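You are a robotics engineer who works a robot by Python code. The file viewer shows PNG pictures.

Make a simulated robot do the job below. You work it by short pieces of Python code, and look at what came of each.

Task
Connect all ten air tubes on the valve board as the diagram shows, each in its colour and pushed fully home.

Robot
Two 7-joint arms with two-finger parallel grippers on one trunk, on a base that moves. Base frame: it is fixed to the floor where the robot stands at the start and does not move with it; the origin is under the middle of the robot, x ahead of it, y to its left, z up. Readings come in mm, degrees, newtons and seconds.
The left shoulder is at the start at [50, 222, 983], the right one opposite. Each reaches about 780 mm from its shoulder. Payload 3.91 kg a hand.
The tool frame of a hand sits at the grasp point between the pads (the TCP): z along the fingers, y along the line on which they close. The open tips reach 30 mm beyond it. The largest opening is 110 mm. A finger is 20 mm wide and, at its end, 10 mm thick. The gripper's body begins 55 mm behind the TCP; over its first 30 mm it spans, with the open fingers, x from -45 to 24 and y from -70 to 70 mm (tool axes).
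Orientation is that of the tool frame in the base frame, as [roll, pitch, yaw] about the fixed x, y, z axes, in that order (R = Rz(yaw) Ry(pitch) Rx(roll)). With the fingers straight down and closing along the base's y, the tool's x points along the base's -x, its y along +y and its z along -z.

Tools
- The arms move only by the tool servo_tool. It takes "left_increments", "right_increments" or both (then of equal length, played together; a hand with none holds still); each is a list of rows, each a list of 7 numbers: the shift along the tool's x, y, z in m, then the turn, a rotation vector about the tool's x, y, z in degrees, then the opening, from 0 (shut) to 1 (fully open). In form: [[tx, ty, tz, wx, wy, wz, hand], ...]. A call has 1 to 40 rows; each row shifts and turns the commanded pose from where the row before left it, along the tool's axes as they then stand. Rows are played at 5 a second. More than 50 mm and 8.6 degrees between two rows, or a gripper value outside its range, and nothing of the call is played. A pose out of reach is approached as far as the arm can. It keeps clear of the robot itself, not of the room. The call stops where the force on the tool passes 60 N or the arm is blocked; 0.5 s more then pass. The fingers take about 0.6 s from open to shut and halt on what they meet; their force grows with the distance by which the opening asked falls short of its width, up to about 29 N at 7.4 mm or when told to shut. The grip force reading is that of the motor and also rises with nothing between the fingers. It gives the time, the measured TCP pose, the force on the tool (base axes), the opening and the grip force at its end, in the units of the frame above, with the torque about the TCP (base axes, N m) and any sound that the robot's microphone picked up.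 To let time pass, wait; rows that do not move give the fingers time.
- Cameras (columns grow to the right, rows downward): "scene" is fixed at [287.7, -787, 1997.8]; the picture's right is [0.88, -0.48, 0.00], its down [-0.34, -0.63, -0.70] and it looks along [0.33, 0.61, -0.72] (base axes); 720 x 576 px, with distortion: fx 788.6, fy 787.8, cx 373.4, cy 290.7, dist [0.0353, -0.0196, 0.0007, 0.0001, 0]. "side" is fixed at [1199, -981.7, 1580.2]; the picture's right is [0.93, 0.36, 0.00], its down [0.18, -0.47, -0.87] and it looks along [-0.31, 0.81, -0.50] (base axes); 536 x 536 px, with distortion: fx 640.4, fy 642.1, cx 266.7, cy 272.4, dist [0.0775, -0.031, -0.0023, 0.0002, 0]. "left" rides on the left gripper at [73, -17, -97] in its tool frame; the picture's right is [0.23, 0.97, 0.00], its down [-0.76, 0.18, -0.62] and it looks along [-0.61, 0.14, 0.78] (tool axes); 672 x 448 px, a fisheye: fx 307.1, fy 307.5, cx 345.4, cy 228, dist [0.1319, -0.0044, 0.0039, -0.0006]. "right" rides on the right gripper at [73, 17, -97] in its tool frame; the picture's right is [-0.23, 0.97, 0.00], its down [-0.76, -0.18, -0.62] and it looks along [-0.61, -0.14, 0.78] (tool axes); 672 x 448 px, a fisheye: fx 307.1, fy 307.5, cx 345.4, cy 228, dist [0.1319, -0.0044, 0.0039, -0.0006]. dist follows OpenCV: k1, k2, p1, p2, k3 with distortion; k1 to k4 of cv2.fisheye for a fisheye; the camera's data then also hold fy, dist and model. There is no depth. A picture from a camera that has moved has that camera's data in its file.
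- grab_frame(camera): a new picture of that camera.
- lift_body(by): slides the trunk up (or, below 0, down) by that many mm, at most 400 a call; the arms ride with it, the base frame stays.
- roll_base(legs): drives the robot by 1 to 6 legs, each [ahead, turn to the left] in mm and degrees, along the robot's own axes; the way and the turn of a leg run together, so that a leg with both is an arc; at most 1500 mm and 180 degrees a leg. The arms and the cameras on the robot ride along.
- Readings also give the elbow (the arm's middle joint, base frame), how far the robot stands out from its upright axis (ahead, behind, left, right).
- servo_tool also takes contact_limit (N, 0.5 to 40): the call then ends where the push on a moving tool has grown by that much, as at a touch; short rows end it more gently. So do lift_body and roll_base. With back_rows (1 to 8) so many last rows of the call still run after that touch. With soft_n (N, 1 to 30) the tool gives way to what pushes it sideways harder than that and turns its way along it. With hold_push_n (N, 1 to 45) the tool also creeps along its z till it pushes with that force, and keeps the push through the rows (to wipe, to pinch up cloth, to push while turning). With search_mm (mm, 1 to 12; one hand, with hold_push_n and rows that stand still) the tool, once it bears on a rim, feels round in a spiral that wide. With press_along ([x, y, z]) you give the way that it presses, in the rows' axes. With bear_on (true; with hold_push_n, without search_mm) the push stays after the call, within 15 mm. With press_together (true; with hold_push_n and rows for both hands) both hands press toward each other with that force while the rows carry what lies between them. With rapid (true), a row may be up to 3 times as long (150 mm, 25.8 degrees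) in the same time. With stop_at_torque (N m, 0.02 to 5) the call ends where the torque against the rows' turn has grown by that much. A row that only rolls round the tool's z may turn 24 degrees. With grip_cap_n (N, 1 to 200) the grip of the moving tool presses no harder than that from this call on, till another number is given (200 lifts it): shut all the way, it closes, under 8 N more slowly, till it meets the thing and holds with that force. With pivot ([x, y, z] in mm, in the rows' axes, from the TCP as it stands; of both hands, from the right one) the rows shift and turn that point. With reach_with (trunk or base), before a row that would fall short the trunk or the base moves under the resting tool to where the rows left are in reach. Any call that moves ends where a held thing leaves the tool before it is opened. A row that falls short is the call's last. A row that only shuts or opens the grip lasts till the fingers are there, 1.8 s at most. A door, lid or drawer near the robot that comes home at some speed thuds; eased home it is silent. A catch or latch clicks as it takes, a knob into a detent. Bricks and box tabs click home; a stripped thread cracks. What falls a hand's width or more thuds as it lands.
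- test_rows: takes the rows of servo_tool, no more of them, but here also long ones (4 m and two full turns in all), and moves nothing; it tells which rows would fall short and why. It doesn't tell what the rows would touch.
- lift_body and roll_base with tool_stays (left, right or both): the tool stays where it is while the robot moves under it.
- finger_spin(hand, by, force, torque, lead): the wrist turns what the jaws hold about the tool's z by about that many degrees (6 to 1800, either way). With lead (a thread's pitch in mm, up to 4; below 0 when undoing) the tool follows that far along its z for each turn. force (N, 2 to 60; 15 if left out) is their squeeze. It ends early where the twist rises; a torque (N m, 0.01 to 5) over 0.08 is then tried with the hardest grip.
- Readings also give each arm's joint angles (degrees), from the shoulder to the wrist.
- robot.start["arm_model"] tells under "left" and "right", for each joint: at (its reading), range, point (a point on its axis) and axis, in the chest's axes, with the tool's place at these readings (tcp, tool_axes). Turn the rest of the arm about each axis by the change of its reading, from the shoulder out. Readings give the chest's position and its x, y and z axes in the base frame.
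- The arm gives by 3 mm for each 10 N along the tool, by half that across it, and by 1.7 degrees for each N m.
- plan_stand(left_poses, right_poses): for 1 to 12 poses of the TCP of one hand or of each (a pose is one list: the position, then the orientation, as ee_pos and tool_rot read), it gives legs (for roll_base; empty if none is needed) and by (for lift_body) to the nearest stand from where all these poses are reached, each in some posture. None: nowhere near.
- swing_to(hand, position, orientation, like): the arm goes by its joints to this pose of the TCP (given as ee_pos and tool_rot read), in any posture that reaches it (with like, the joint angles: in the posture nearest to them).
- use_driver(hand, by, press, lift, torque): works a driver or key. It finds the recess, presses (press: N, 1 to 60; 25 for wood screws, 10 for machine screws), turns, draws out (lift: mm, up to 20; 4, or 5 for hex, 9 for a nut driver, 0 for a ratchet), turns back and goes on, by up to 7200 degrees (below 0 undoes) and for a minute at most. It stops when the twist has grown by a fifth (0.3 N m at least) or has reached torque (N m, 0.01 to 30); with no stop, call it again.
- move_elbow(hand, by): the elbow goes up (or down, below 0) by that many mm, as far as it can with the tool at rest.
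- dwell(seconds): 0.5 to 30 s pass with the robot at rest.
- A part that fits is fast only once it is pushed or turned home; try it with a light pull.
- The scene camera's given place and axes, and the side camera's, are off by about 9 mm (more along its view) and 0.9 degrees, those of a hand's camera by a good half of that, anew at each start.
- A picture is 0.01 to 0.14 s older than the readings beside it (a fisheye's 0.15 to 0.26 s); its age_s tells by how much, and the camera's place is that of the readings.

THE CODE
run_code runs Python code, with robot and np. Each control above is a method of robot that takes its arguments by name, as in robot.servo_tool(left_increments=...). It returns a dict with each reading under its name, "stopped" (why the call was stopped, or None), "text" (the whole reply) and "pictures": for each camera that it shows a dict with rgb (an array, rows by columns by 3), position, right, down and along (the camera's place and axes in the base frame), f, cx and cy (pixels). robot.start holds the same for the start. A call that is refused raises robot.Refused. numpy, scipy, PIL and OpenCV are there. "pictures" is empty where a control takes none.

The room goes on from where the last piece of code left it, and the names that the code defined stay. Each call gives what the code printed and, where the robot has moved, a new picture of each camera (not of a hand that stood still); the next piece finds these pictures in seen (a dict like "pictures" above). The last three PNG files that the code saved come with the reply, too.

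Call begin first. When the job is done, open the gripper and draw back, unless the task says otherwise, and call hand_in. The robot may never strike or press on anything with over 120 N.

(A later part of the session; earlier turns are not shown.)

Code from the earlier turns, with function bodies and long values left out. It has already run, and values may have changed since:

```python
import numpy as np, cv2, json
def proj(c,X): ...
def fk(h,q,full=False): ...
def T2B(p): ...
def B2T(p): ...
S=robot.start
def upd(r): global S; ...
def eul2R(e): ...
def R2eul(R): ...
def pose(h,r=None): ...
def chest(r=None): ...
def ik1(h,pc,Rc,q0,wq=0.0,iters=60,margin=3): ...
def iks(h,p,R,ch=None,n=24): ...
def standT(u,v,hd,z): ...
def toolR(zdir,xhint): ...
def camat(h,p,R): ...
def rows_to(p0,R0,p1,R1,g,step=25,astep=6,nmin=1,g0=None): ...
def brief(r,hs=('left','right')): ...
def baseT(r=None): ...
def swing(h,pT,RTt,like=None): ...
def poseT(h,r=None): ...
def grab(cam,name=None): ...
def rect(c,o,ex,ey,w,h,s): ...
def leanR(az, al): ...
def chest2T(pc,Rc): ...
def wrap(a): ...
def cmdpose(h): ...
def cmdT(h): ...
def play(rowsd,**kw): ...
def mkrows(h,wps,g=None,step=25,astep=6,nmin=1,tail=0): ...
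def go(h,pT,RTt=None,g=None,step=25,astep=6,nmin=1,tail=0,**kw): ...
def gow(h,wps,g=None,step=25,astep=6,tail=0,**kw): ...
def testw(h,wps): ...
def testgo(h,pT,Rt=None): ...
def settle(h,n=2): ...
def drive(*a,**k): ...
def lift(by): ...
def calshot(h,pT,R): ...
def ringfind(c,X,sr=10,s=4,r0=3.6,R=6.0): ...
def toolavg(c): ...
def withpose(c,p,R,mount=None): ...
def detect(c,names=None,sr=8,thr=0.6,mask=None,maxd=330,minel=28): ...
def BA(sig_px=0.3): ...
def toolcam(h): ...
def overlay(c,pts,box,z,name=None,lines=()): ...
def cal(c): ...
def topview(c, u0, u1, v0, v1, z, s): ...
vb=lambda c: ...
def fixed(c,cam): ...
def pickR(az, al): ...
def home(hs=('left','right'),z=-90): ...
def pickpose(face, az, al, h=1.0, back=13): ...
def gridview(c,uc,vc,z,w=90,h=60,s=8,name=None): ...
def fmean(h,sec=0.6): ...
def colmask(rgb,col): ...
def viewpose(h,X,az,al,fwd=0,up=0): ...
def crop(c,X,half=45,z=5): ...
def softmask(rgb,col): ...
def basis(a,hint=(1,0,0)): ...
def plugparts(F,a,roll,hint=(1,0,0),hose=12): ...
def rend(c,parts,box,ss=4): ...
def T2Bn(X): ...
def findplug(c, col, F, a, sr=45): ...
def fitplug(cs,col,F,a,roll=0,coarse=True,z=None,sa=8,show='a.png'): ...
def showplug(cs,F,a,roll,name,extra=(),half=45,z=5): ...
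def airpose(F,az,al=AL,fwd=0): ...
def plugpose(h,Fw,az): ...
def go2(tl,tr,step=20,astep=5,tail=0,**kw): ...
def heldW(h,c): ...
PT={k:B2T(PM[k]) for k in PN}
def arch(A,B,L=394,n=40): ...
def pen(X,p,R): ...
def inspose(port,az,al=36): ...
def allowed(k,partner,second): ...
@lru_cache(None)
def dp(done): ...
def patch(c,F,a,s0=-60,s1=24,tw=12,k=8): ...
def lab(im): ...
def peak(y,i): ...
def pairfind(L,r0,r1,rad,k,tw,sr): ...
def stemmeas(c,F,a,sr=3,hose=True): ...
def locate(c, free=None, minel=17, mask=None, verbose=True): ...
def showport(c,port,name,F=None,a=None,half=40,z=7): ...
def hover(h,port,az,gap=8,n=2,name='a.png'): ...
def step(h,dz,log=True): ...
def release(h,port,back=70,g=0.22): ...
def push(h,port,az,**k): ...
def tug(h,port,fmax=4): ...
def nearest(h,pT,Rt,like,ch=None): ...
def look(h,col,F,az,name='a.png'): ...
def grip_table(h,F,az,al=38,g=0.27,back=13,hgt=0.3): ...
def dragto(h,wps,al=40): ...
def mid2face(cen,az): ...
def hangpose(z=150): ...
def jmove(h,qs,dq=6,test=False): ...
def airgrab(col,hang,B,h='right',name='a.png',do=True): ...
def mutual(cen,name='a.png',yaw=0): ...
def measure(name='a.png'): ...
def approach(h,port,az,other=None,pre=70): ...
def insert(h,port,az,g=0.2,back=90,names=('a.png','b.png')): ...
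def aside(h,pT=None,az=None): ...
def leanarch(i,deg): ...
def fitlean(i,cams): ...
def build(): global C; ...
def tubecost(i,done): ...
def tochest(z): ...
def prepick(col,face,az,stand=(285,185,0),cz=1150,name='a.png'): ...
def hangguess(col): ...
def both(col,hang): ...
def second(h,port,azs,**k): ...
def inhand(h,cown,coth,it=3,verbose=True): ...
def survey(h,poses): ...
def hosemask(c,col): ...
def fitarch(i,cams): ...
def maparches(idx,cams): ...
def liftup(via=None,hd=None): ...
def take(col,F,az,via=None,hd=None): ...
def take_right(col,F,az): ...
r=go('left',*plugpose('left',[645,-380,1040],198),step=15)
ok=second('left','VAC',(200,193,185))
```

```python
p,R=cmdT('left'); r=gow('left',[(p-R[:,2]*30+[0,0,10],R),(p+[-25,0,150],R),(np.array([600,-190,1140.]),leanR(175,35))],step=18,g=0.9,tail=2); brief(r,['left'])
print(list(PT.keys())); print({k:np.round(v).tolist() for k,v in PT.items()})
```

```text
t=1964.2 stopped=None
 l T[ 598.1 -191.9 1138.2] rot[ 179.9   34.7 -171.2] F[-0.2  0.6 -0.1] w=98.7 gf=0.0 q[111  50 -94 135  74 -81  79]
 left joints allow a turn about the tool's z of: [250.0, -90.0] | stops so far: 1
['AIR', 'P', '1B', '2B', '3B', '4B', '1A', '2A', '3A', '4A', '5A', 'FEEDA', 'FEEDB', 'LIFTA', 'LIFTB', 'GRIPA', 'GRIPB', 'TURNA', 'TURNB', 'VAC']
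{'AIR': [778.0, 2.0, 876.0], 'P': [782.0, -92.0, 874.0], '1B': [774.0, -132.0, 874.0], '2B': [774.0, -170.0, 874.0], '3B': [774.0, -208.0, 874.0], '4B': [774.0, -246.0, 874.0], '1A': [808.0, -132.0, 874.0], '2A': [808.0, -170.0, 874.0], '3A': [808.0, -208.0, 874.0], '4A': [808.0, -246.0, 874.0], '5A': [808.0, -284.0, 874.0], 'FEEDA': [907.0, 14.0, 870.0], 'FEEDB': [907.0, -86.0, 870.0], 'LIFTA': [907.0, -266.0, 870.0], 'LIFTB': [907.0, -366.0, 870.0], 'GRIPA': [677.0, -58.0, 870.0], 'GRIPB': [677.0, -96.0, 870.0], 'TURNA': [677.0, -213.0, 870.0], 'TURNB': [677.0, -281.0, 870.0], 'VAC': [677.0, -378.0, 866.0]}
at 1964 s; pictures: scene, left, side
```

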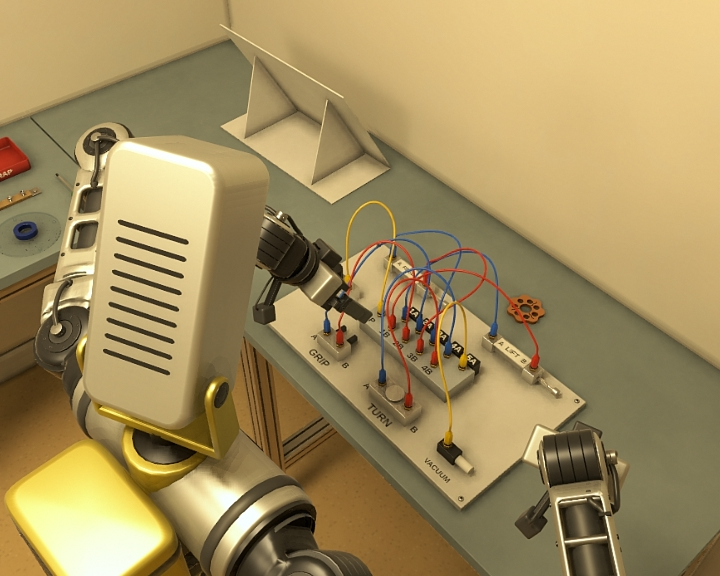

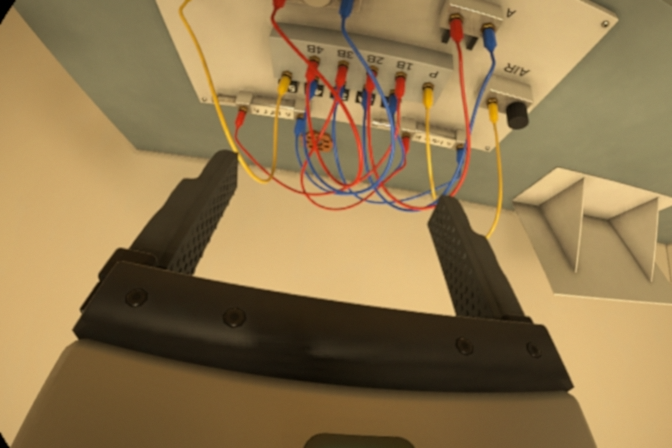

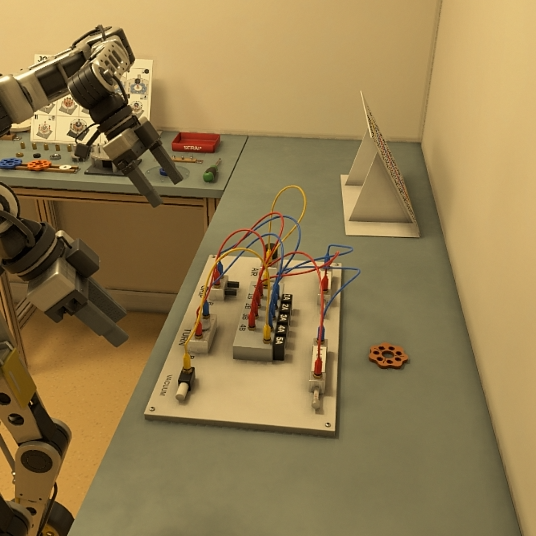

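```python
views=[]
Wr=[(np.array([780,-520,1080.]),leanR(235,38)),(np.array([815,-460,990.]),leanR(252,40))]
print(testw('right',Wr))
r=gow('right',Wr,step=18,g=0.9,tail=3,contact_limit=6); brief(r,['right']); views.append(cal(grab('right')))
Wl=[(np.array([590,-170,1020.]),leanR(178,35))]
print(testw('left',Wl))
r=gow('left',Wl,step=18,tail=3,contact_limit=6); brief(r,['left']); views.append(cal(grab('left')))
from PIL import Image
def big(c,box,z=3):
    im=c['rgb'][::-1,::-1]; x0,y0,x1,y1=box
    return cv2.resize(np.ascontiguousarray(im[y0:y1,x0:x1]),None,fx=z,fy=z,interpolation=cv2.INTER_CUBIC)
Image.fromarray(big(views[0],(90,170,600,448),2.6)).save('a.png'); Image.fromarray(big(views[1],(90,170,600,448),2.6)).save('b.png')
```

```text
every row is in reach
t=1976.5 stopped=None
 r T[ 815.5 -457.9  989.4] rot[-179.9   40.2  -93.9] F[-0.  -0.2  0.6] w=99.1 gf=0.1 q[ 83  36 -96  66 121 -50 -54]
 right joints allow a turn about the tool's z of: [240.0, -120.0] | stops so far: 1
every row is in reach
t=1982.2 stopped=None
 l T[ 589.9 -168.9 1021.1] rot[ 180.    34.9 -168.2] F[-0.3  0.6  0.5] w=98.7 gf=0.1 q[  94   53 -107  139   45  -76   89]
 left joints allow a turn about the tool's z of: [280.0, -160.0] | stops so far: 1
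at 1982 s; pictures: scene, right, left, side, a.png, b.png
```

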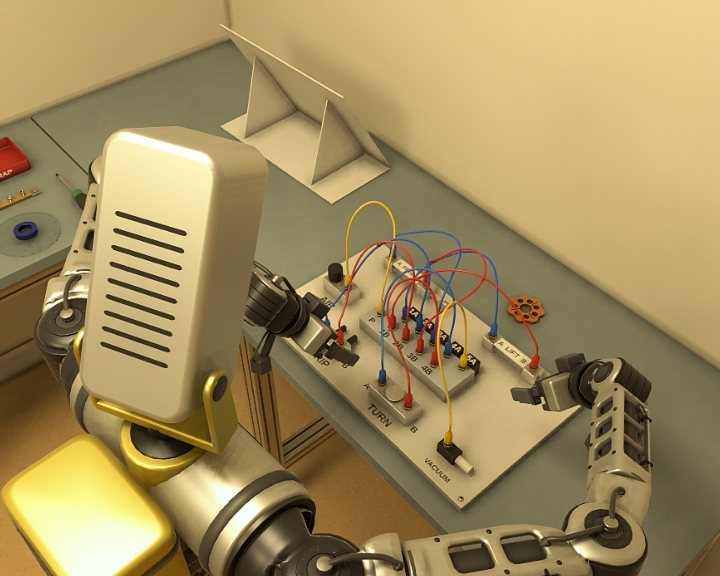

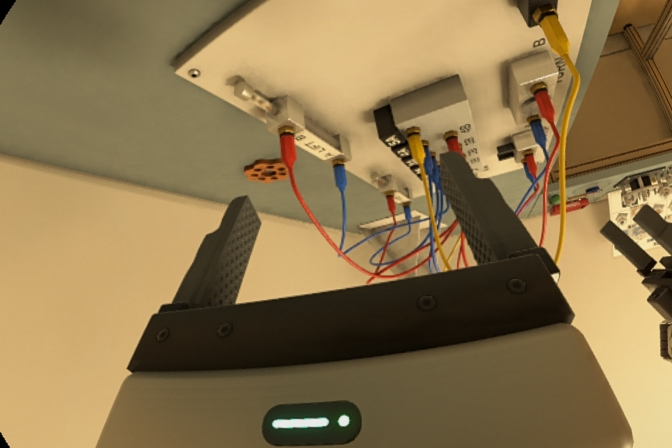

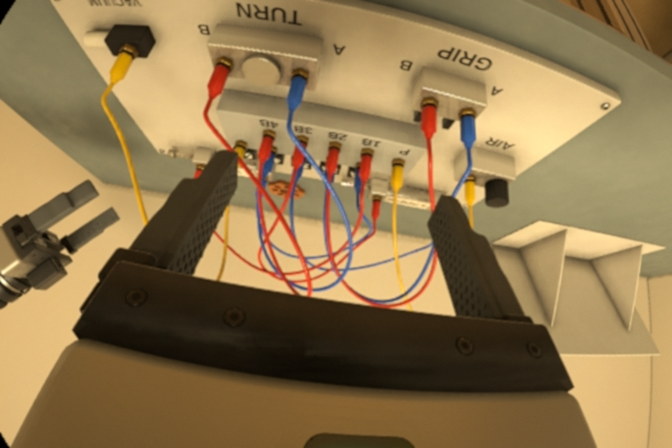

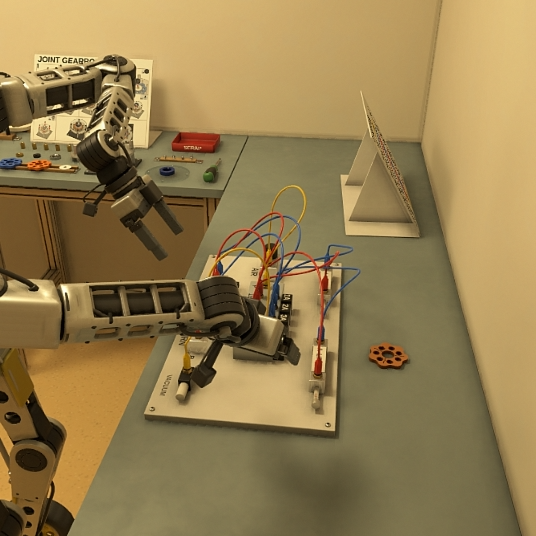

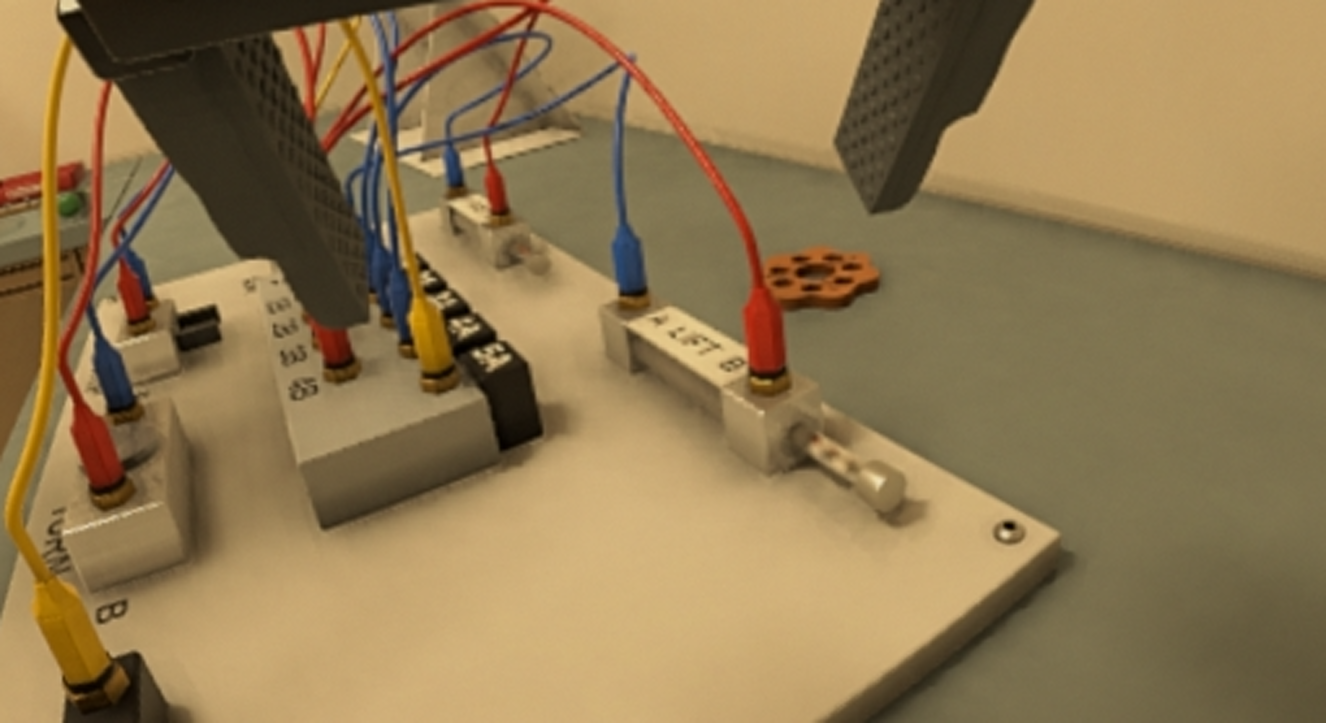

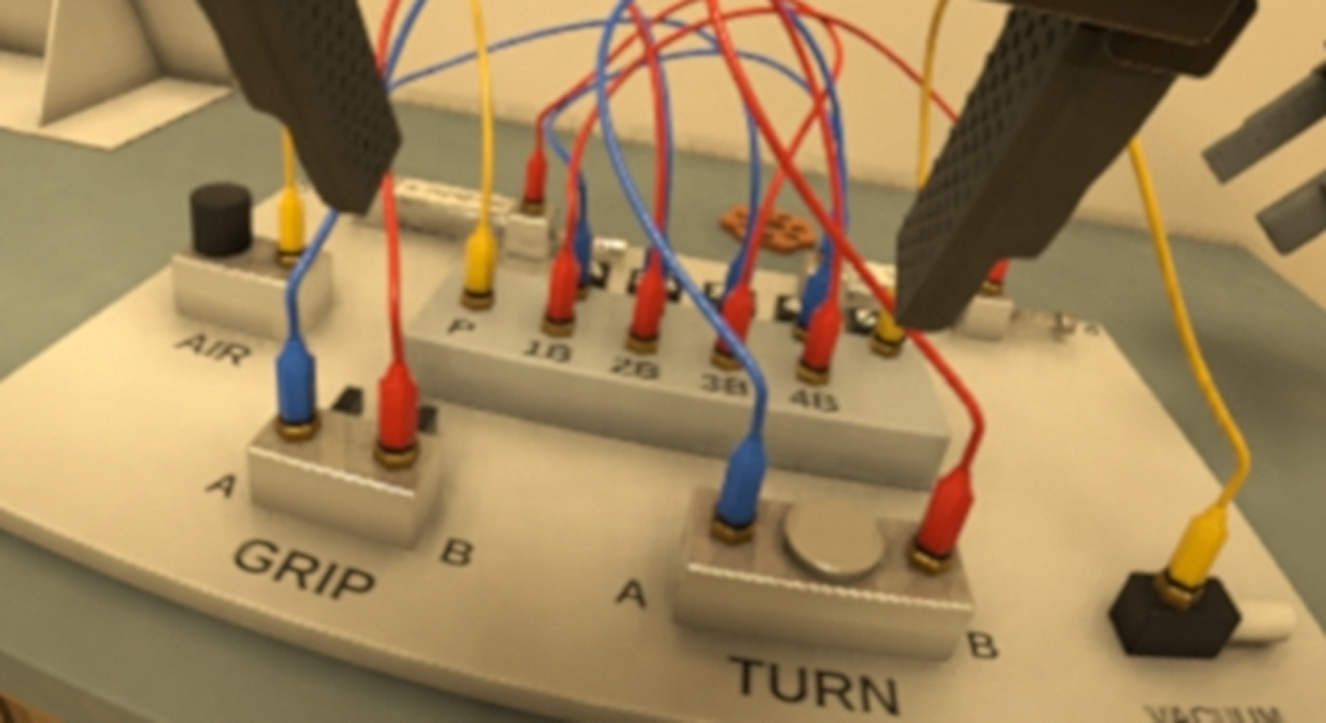

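```python
Wl=[(np.array([570,-150,1110.]),leanR(178,35)),(np.array([610,90,1130.]),leanR(150,35)),(np.array([760,120,1030.]),leanR(125,38))]
t=testw('left',Wl); print(t)
if 'every' in t:
    r=gow('left',Wl,step=18,tail=3,contact_limit=6); brief(r,['left']); views.append(cal(grab('left'))); print(B2T(S['left_elbow']))
    Image.fromarray(big(views[-1],(90,170,600,448),2.6)).save('a.png')
Wr=[(np.array([830,-480,1010.]),leanR(255,40)),(np.array([890,-470,1030.]),leanR(280,35))]
t=testw('right',Wr); print(t)
if 'every' in t:
    r=gow('right',Wr,step=18,tail=3,contact_limit=6); brief(r,['right']); views.append(cal(grab('right')))
    Image.fromarray(big(views[-1],(90,170,600,448),2.6)).save('b.png')
```

```text
every row is in reach
t=2003.9 stopped=None
 l T[ 757.8  120.6 1031. ] rot[-179.7   38.   139.3] F[0.2 0.1 0.3] w=98.7 gf=0.0 q[ 86  54 -96  40 134 -73 -80]
 left joints allow a turn about the tool's z of: [90.0, -260.0] | stops so far: 1
[ 423.1  116.1 1218.7]
right hand would fall short: row 3, 4 (row 3: the arm is stretched; short by 10.0 mm and 4.0 degrees; no clear posture reaches the last pose from here; it does with the base 100.0 mm ahead and 0.0 to the left; with reach_with the robot looks for a place from which the rows are in reach)
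at 2004 s; pictures: scene, left, side, a.png
```

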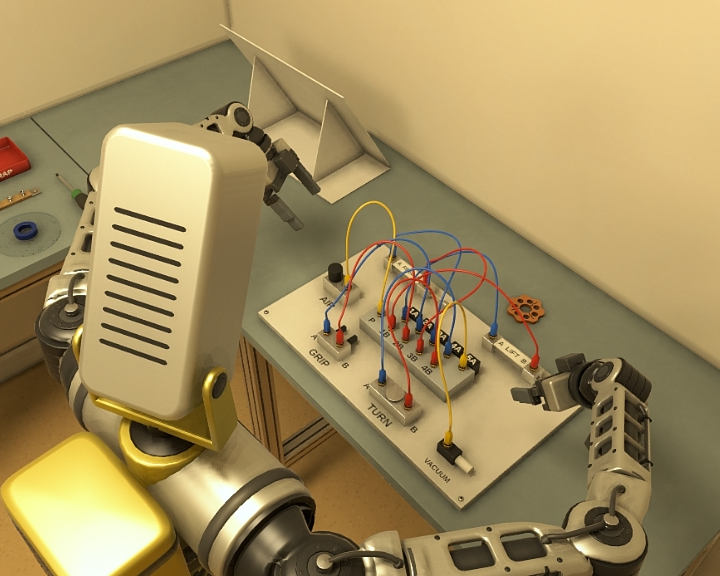

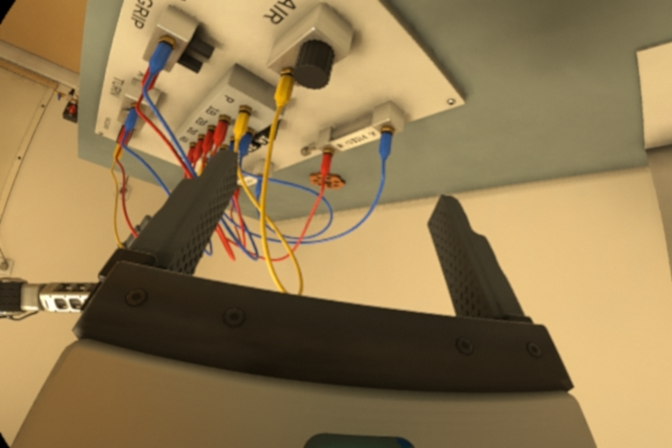

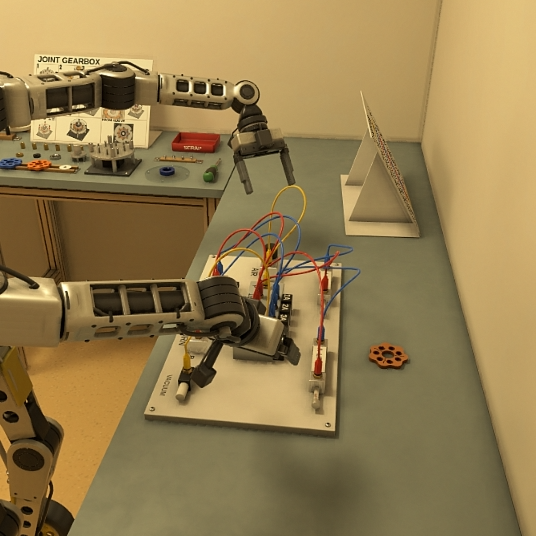

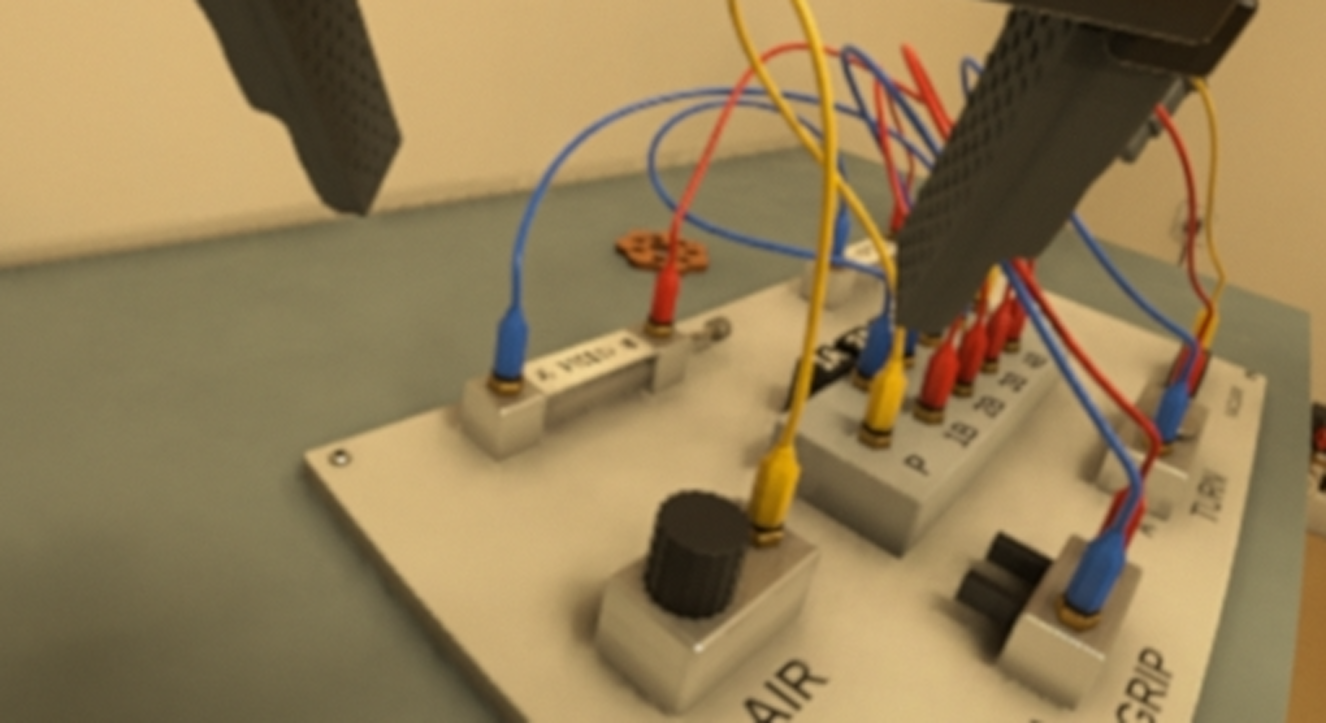

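```python
r=gow('right',[(np.array([780,-530,1080.]),leanR(235,38)),(np.array([640,-590,1160.]),leanR(190,35))],step=20,g=1.0); brief(r,['right'])
Wl=[(np.array([640,100,1120.]),leanR(145,35)),(np.array([590,-20,1090.]),leanR(160,38))]
print(testw('left',Wl))
r=gow('left',Wl,step=18,tail=3,g=1.0,contact_limit=6); brief(r,['left']); c1=cal(grab('left'))
Wl=[(np.array([590,-250,1100.]),leanR(186,38))]
r=gow('left',Wl,step=18,tail=3,contact_limit=6); brief(r,['left']); c2=cal(grab('left'))
def mcrop(c,z=7):
    uv=proj(c,T2Bn(np.array([[795,-190,885.]])))[0]; x,y=int(671-uv[0]),int(447-uv[1])
    return big(c,(max(x-95,0),max(y-45,0),x+95,min(y+45,448)),z)
Image.fromarray(mcrop(c1)).save('a.png'); Image.fromarray(mcrop(c2)).save('b.png')
```

```text
t=2007.4 stopped=None
 r T[ 640.5 -590.1 1159.5] rot[-179.9   35.3 -155.9] F[-0.7 -0.2  0.8] w=110.2 gf=0.1 q[ 124   76 -106  131   80  -74   51]
 right joints allow a turn about the tool's z of: [120.0, -220.0] | stops so far: 1
every row is in reach
t=2019.5 stopped=None
 l T[ 590.1  -19.  1091.2] rot[-179.8   37.7  173.9] F[ 0.   0.  -0.4] w=109.8 gf=0.0 q[ 96  92 -93 132  80 -56  19]
 left joints allow a turn about the tool's z of: [190.0, -150.0] | stops so far: 1
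t=2029.5 stopped=None
 l T[ 588.3 -249.2 1102.2] rot[ 179.7   37.8 -160.3] F[0.9 0.4 0.3] w=109.8 gf=0.1 q[ 97  30 -91 134  60 -98 104]
 left joints allow a turn about the tool's z of: [290.0, -80.0] | stops so far: 1
at 2030 s; pictures: scene, right, left, side, a.png, b.png
```

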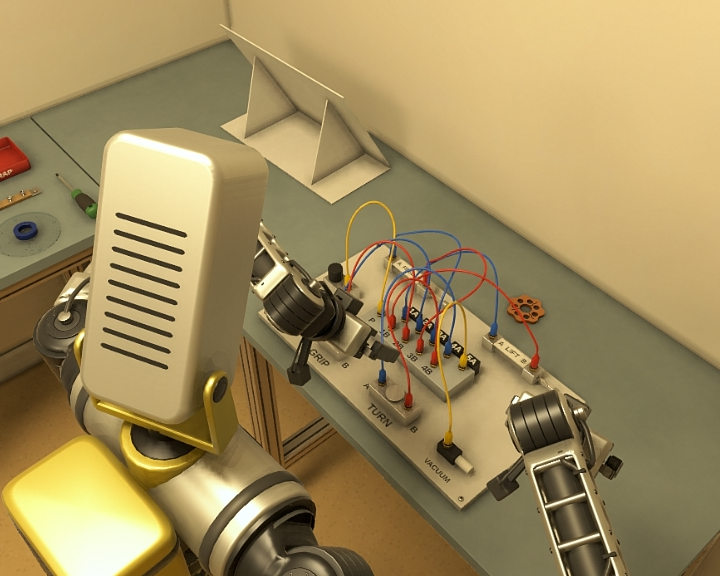

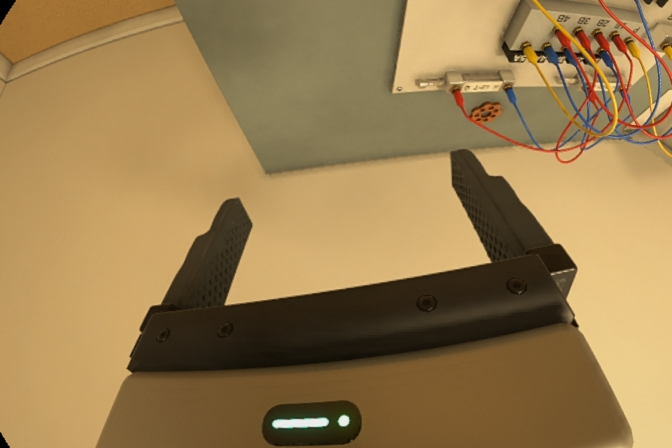

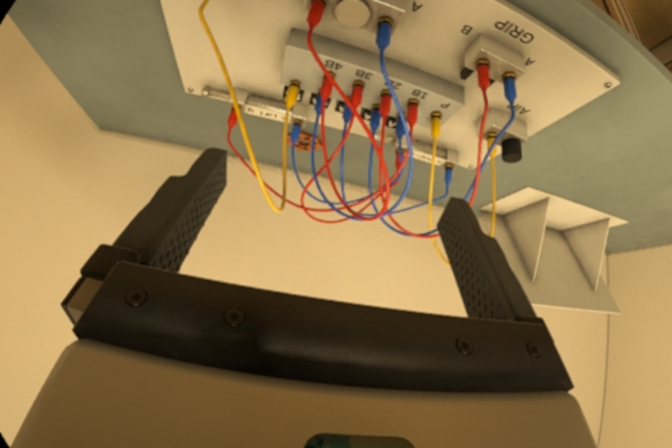

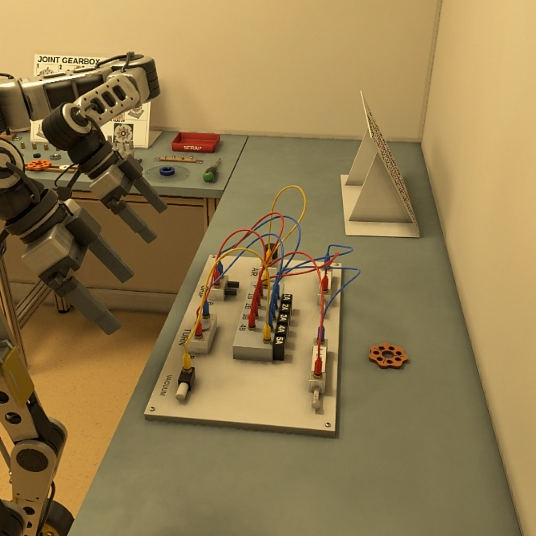

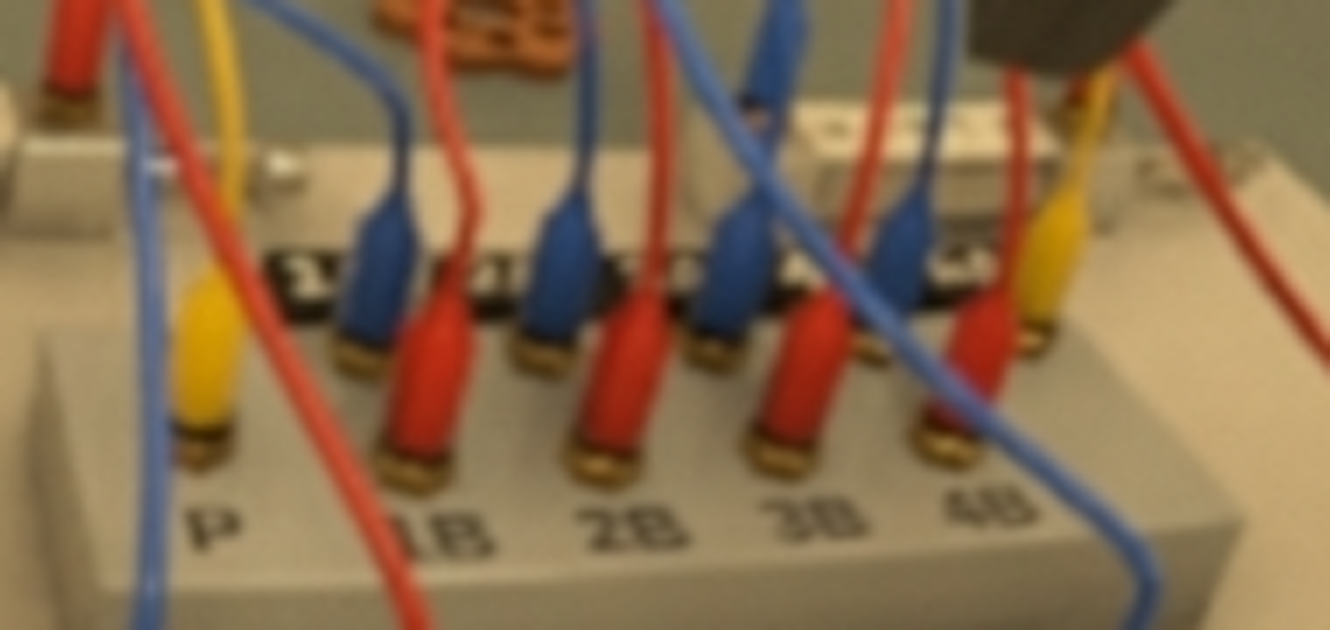

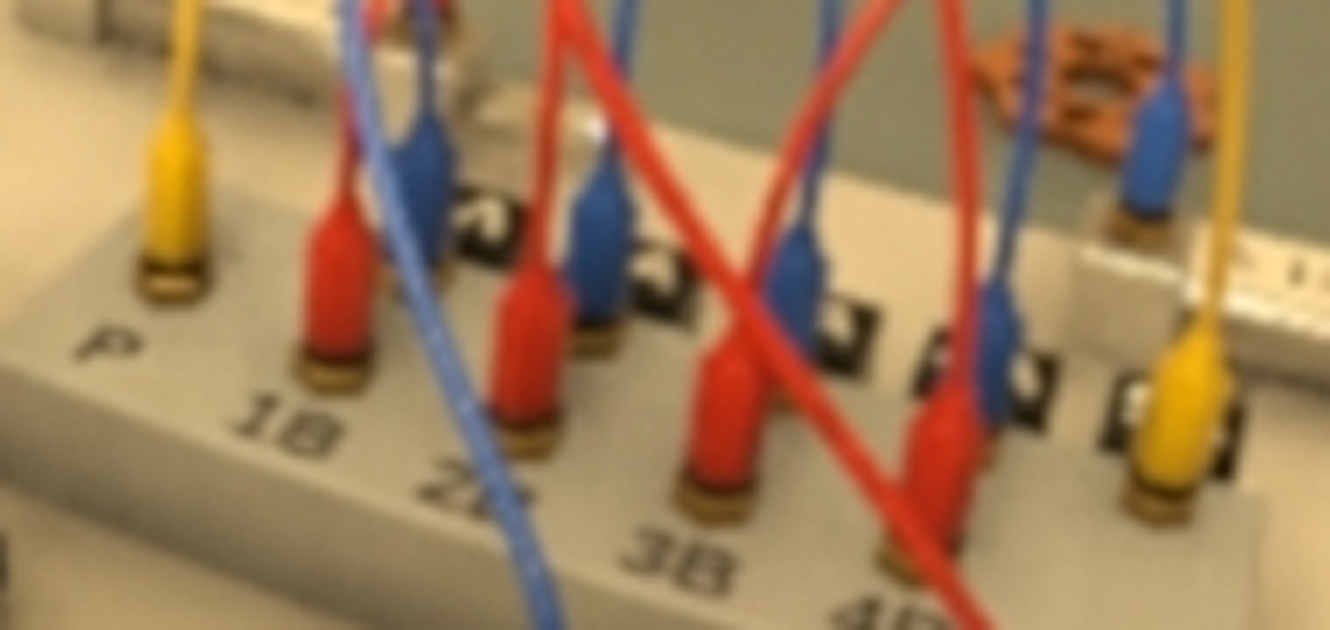

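```python
r=home(z=-30); brief(r)
b=baseT(); r=drive(b[0]-130,b[1]-7,b[2],back=True); brief(r)
r=upd(robot.dwell(seconds=3)); print([l for l in r['text'].split('\n') if l.startswith('heard')])
s0=robot.start['pictures']; 
g=robot.grab_frame(camera='side')['pictures']['side']['rgb']
Image.fromarray(np.hstack([s0['side']['rgb'],g])).save('a.png')
g=robot.grab_frame(camera='scene')['pictures']['scene']['rgb']
Image.fromarray(np.hstack([s0['scene']['rgb'],g])).save('b.png')
```

```text
t=2031.2 stopped=None
 l T[ 632.8  -90.7 1197.6] rot[-179.8   34.8 -162.2] F[ 0.8 -0.2 -0.4] w=109.8 gf=0.1 q[104  62 -77 124  79 -91  62]
 r T[ 661.5 -549.5 1197.9] rot[ 180.    35.  -162.2] F[-0.7 -0.1  0.2] w=110.2 gf=0.1 q[ 125   61 -101  124   84  -80   63]
 left joints allow a turn about the tool's z of: [230.0, -110.0] | right joints allow a turn about the tool's z of: [110.0, -230.0] | stops so far: 1
drive [[0.0, -1.0], [-130.0, 0.0], [0.0, 1.0]] -> [  84.  -354.6    3.4] None
t=2033.2 stopped=None
 l T[ 505.1  -99.9 1196.8] rot[-180.    34.9 -162.3] F[-1.  -0.2 -0.2] w=109.8 gf=0.2 q[104  62 -77 124  79 -91  62]
 r T[ 533.8 -557.4 1199. ] rot[ 180.    35.  -162.3] F[0.3 0.5 0.7] w=110.2 gf=0.0 q[ 125   61 -101  124   84  -80   63]
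 stops so far: 1
[]
at 2036 s; pictures: scene, right, left, side, a.png, b.png
```

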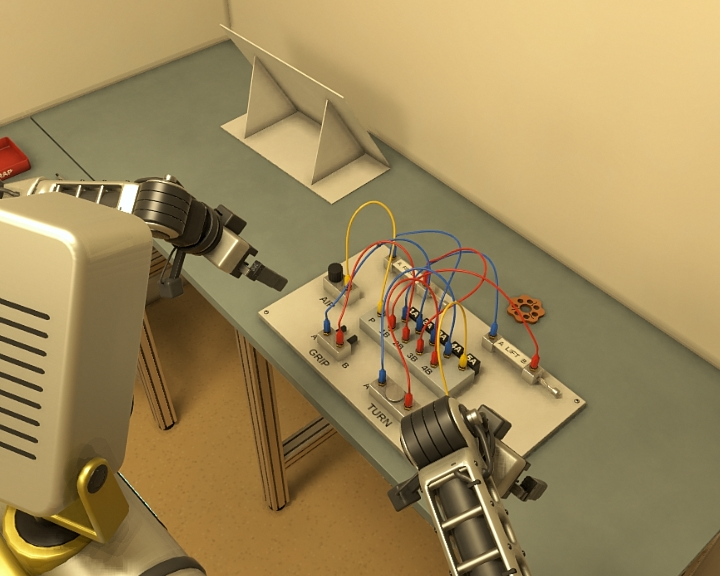

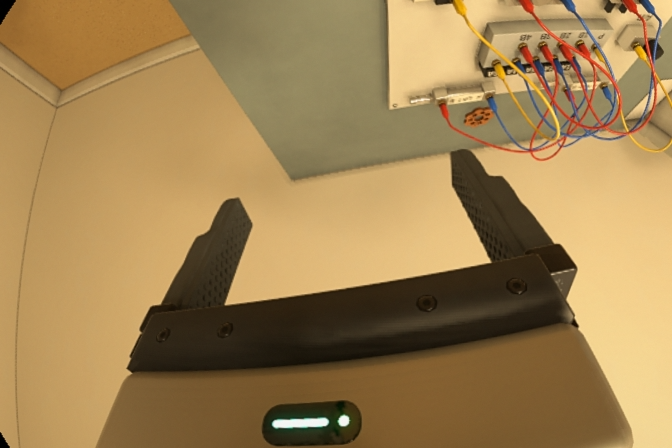

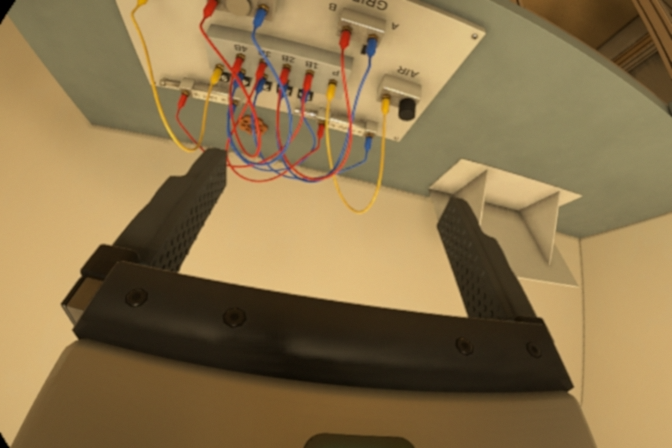

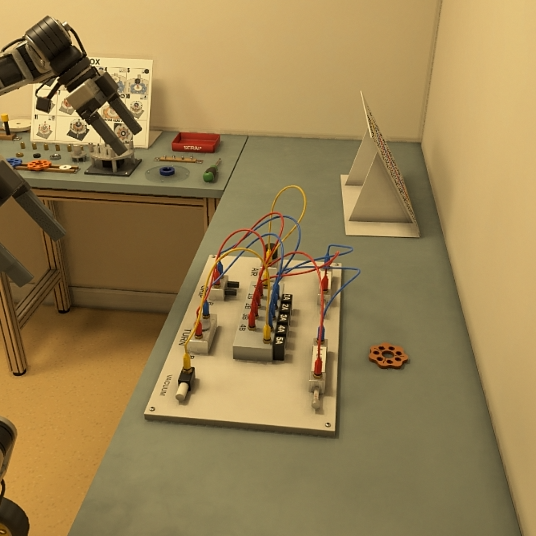

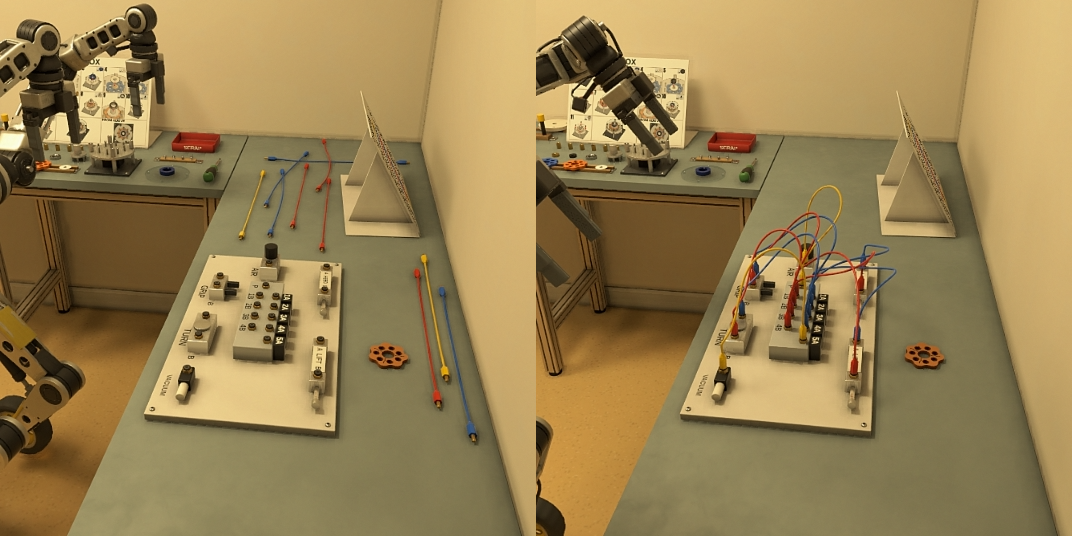

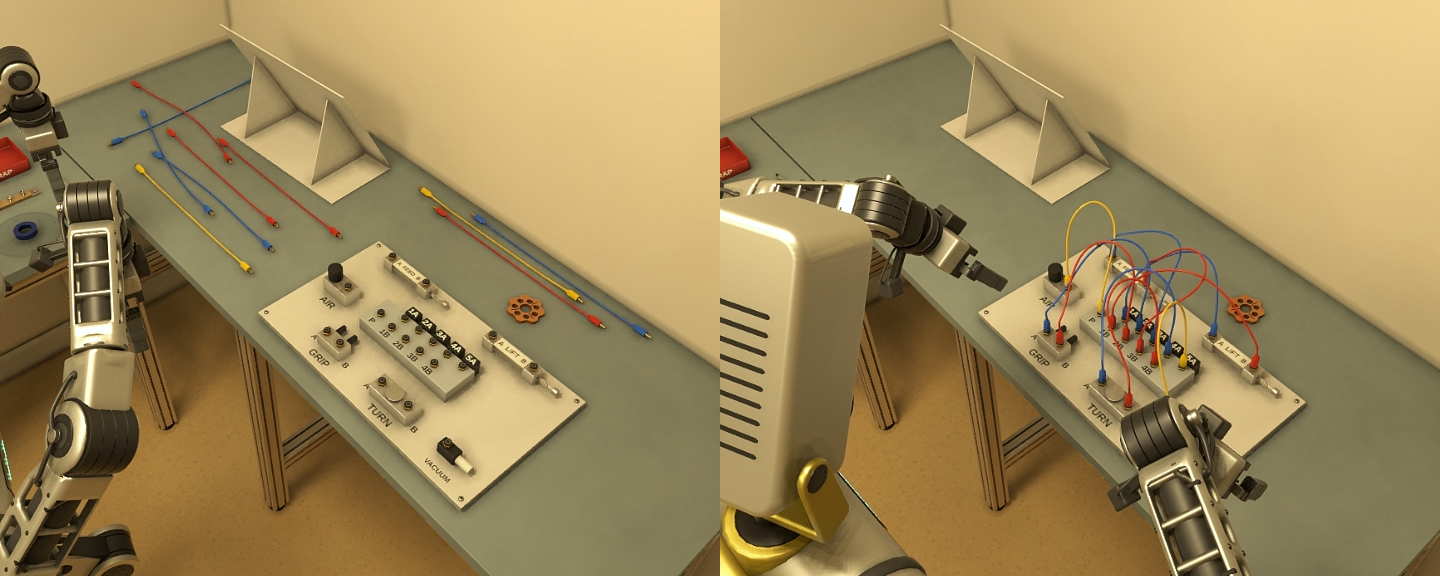

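Request:
hand_in()

```text
Handed in.
```

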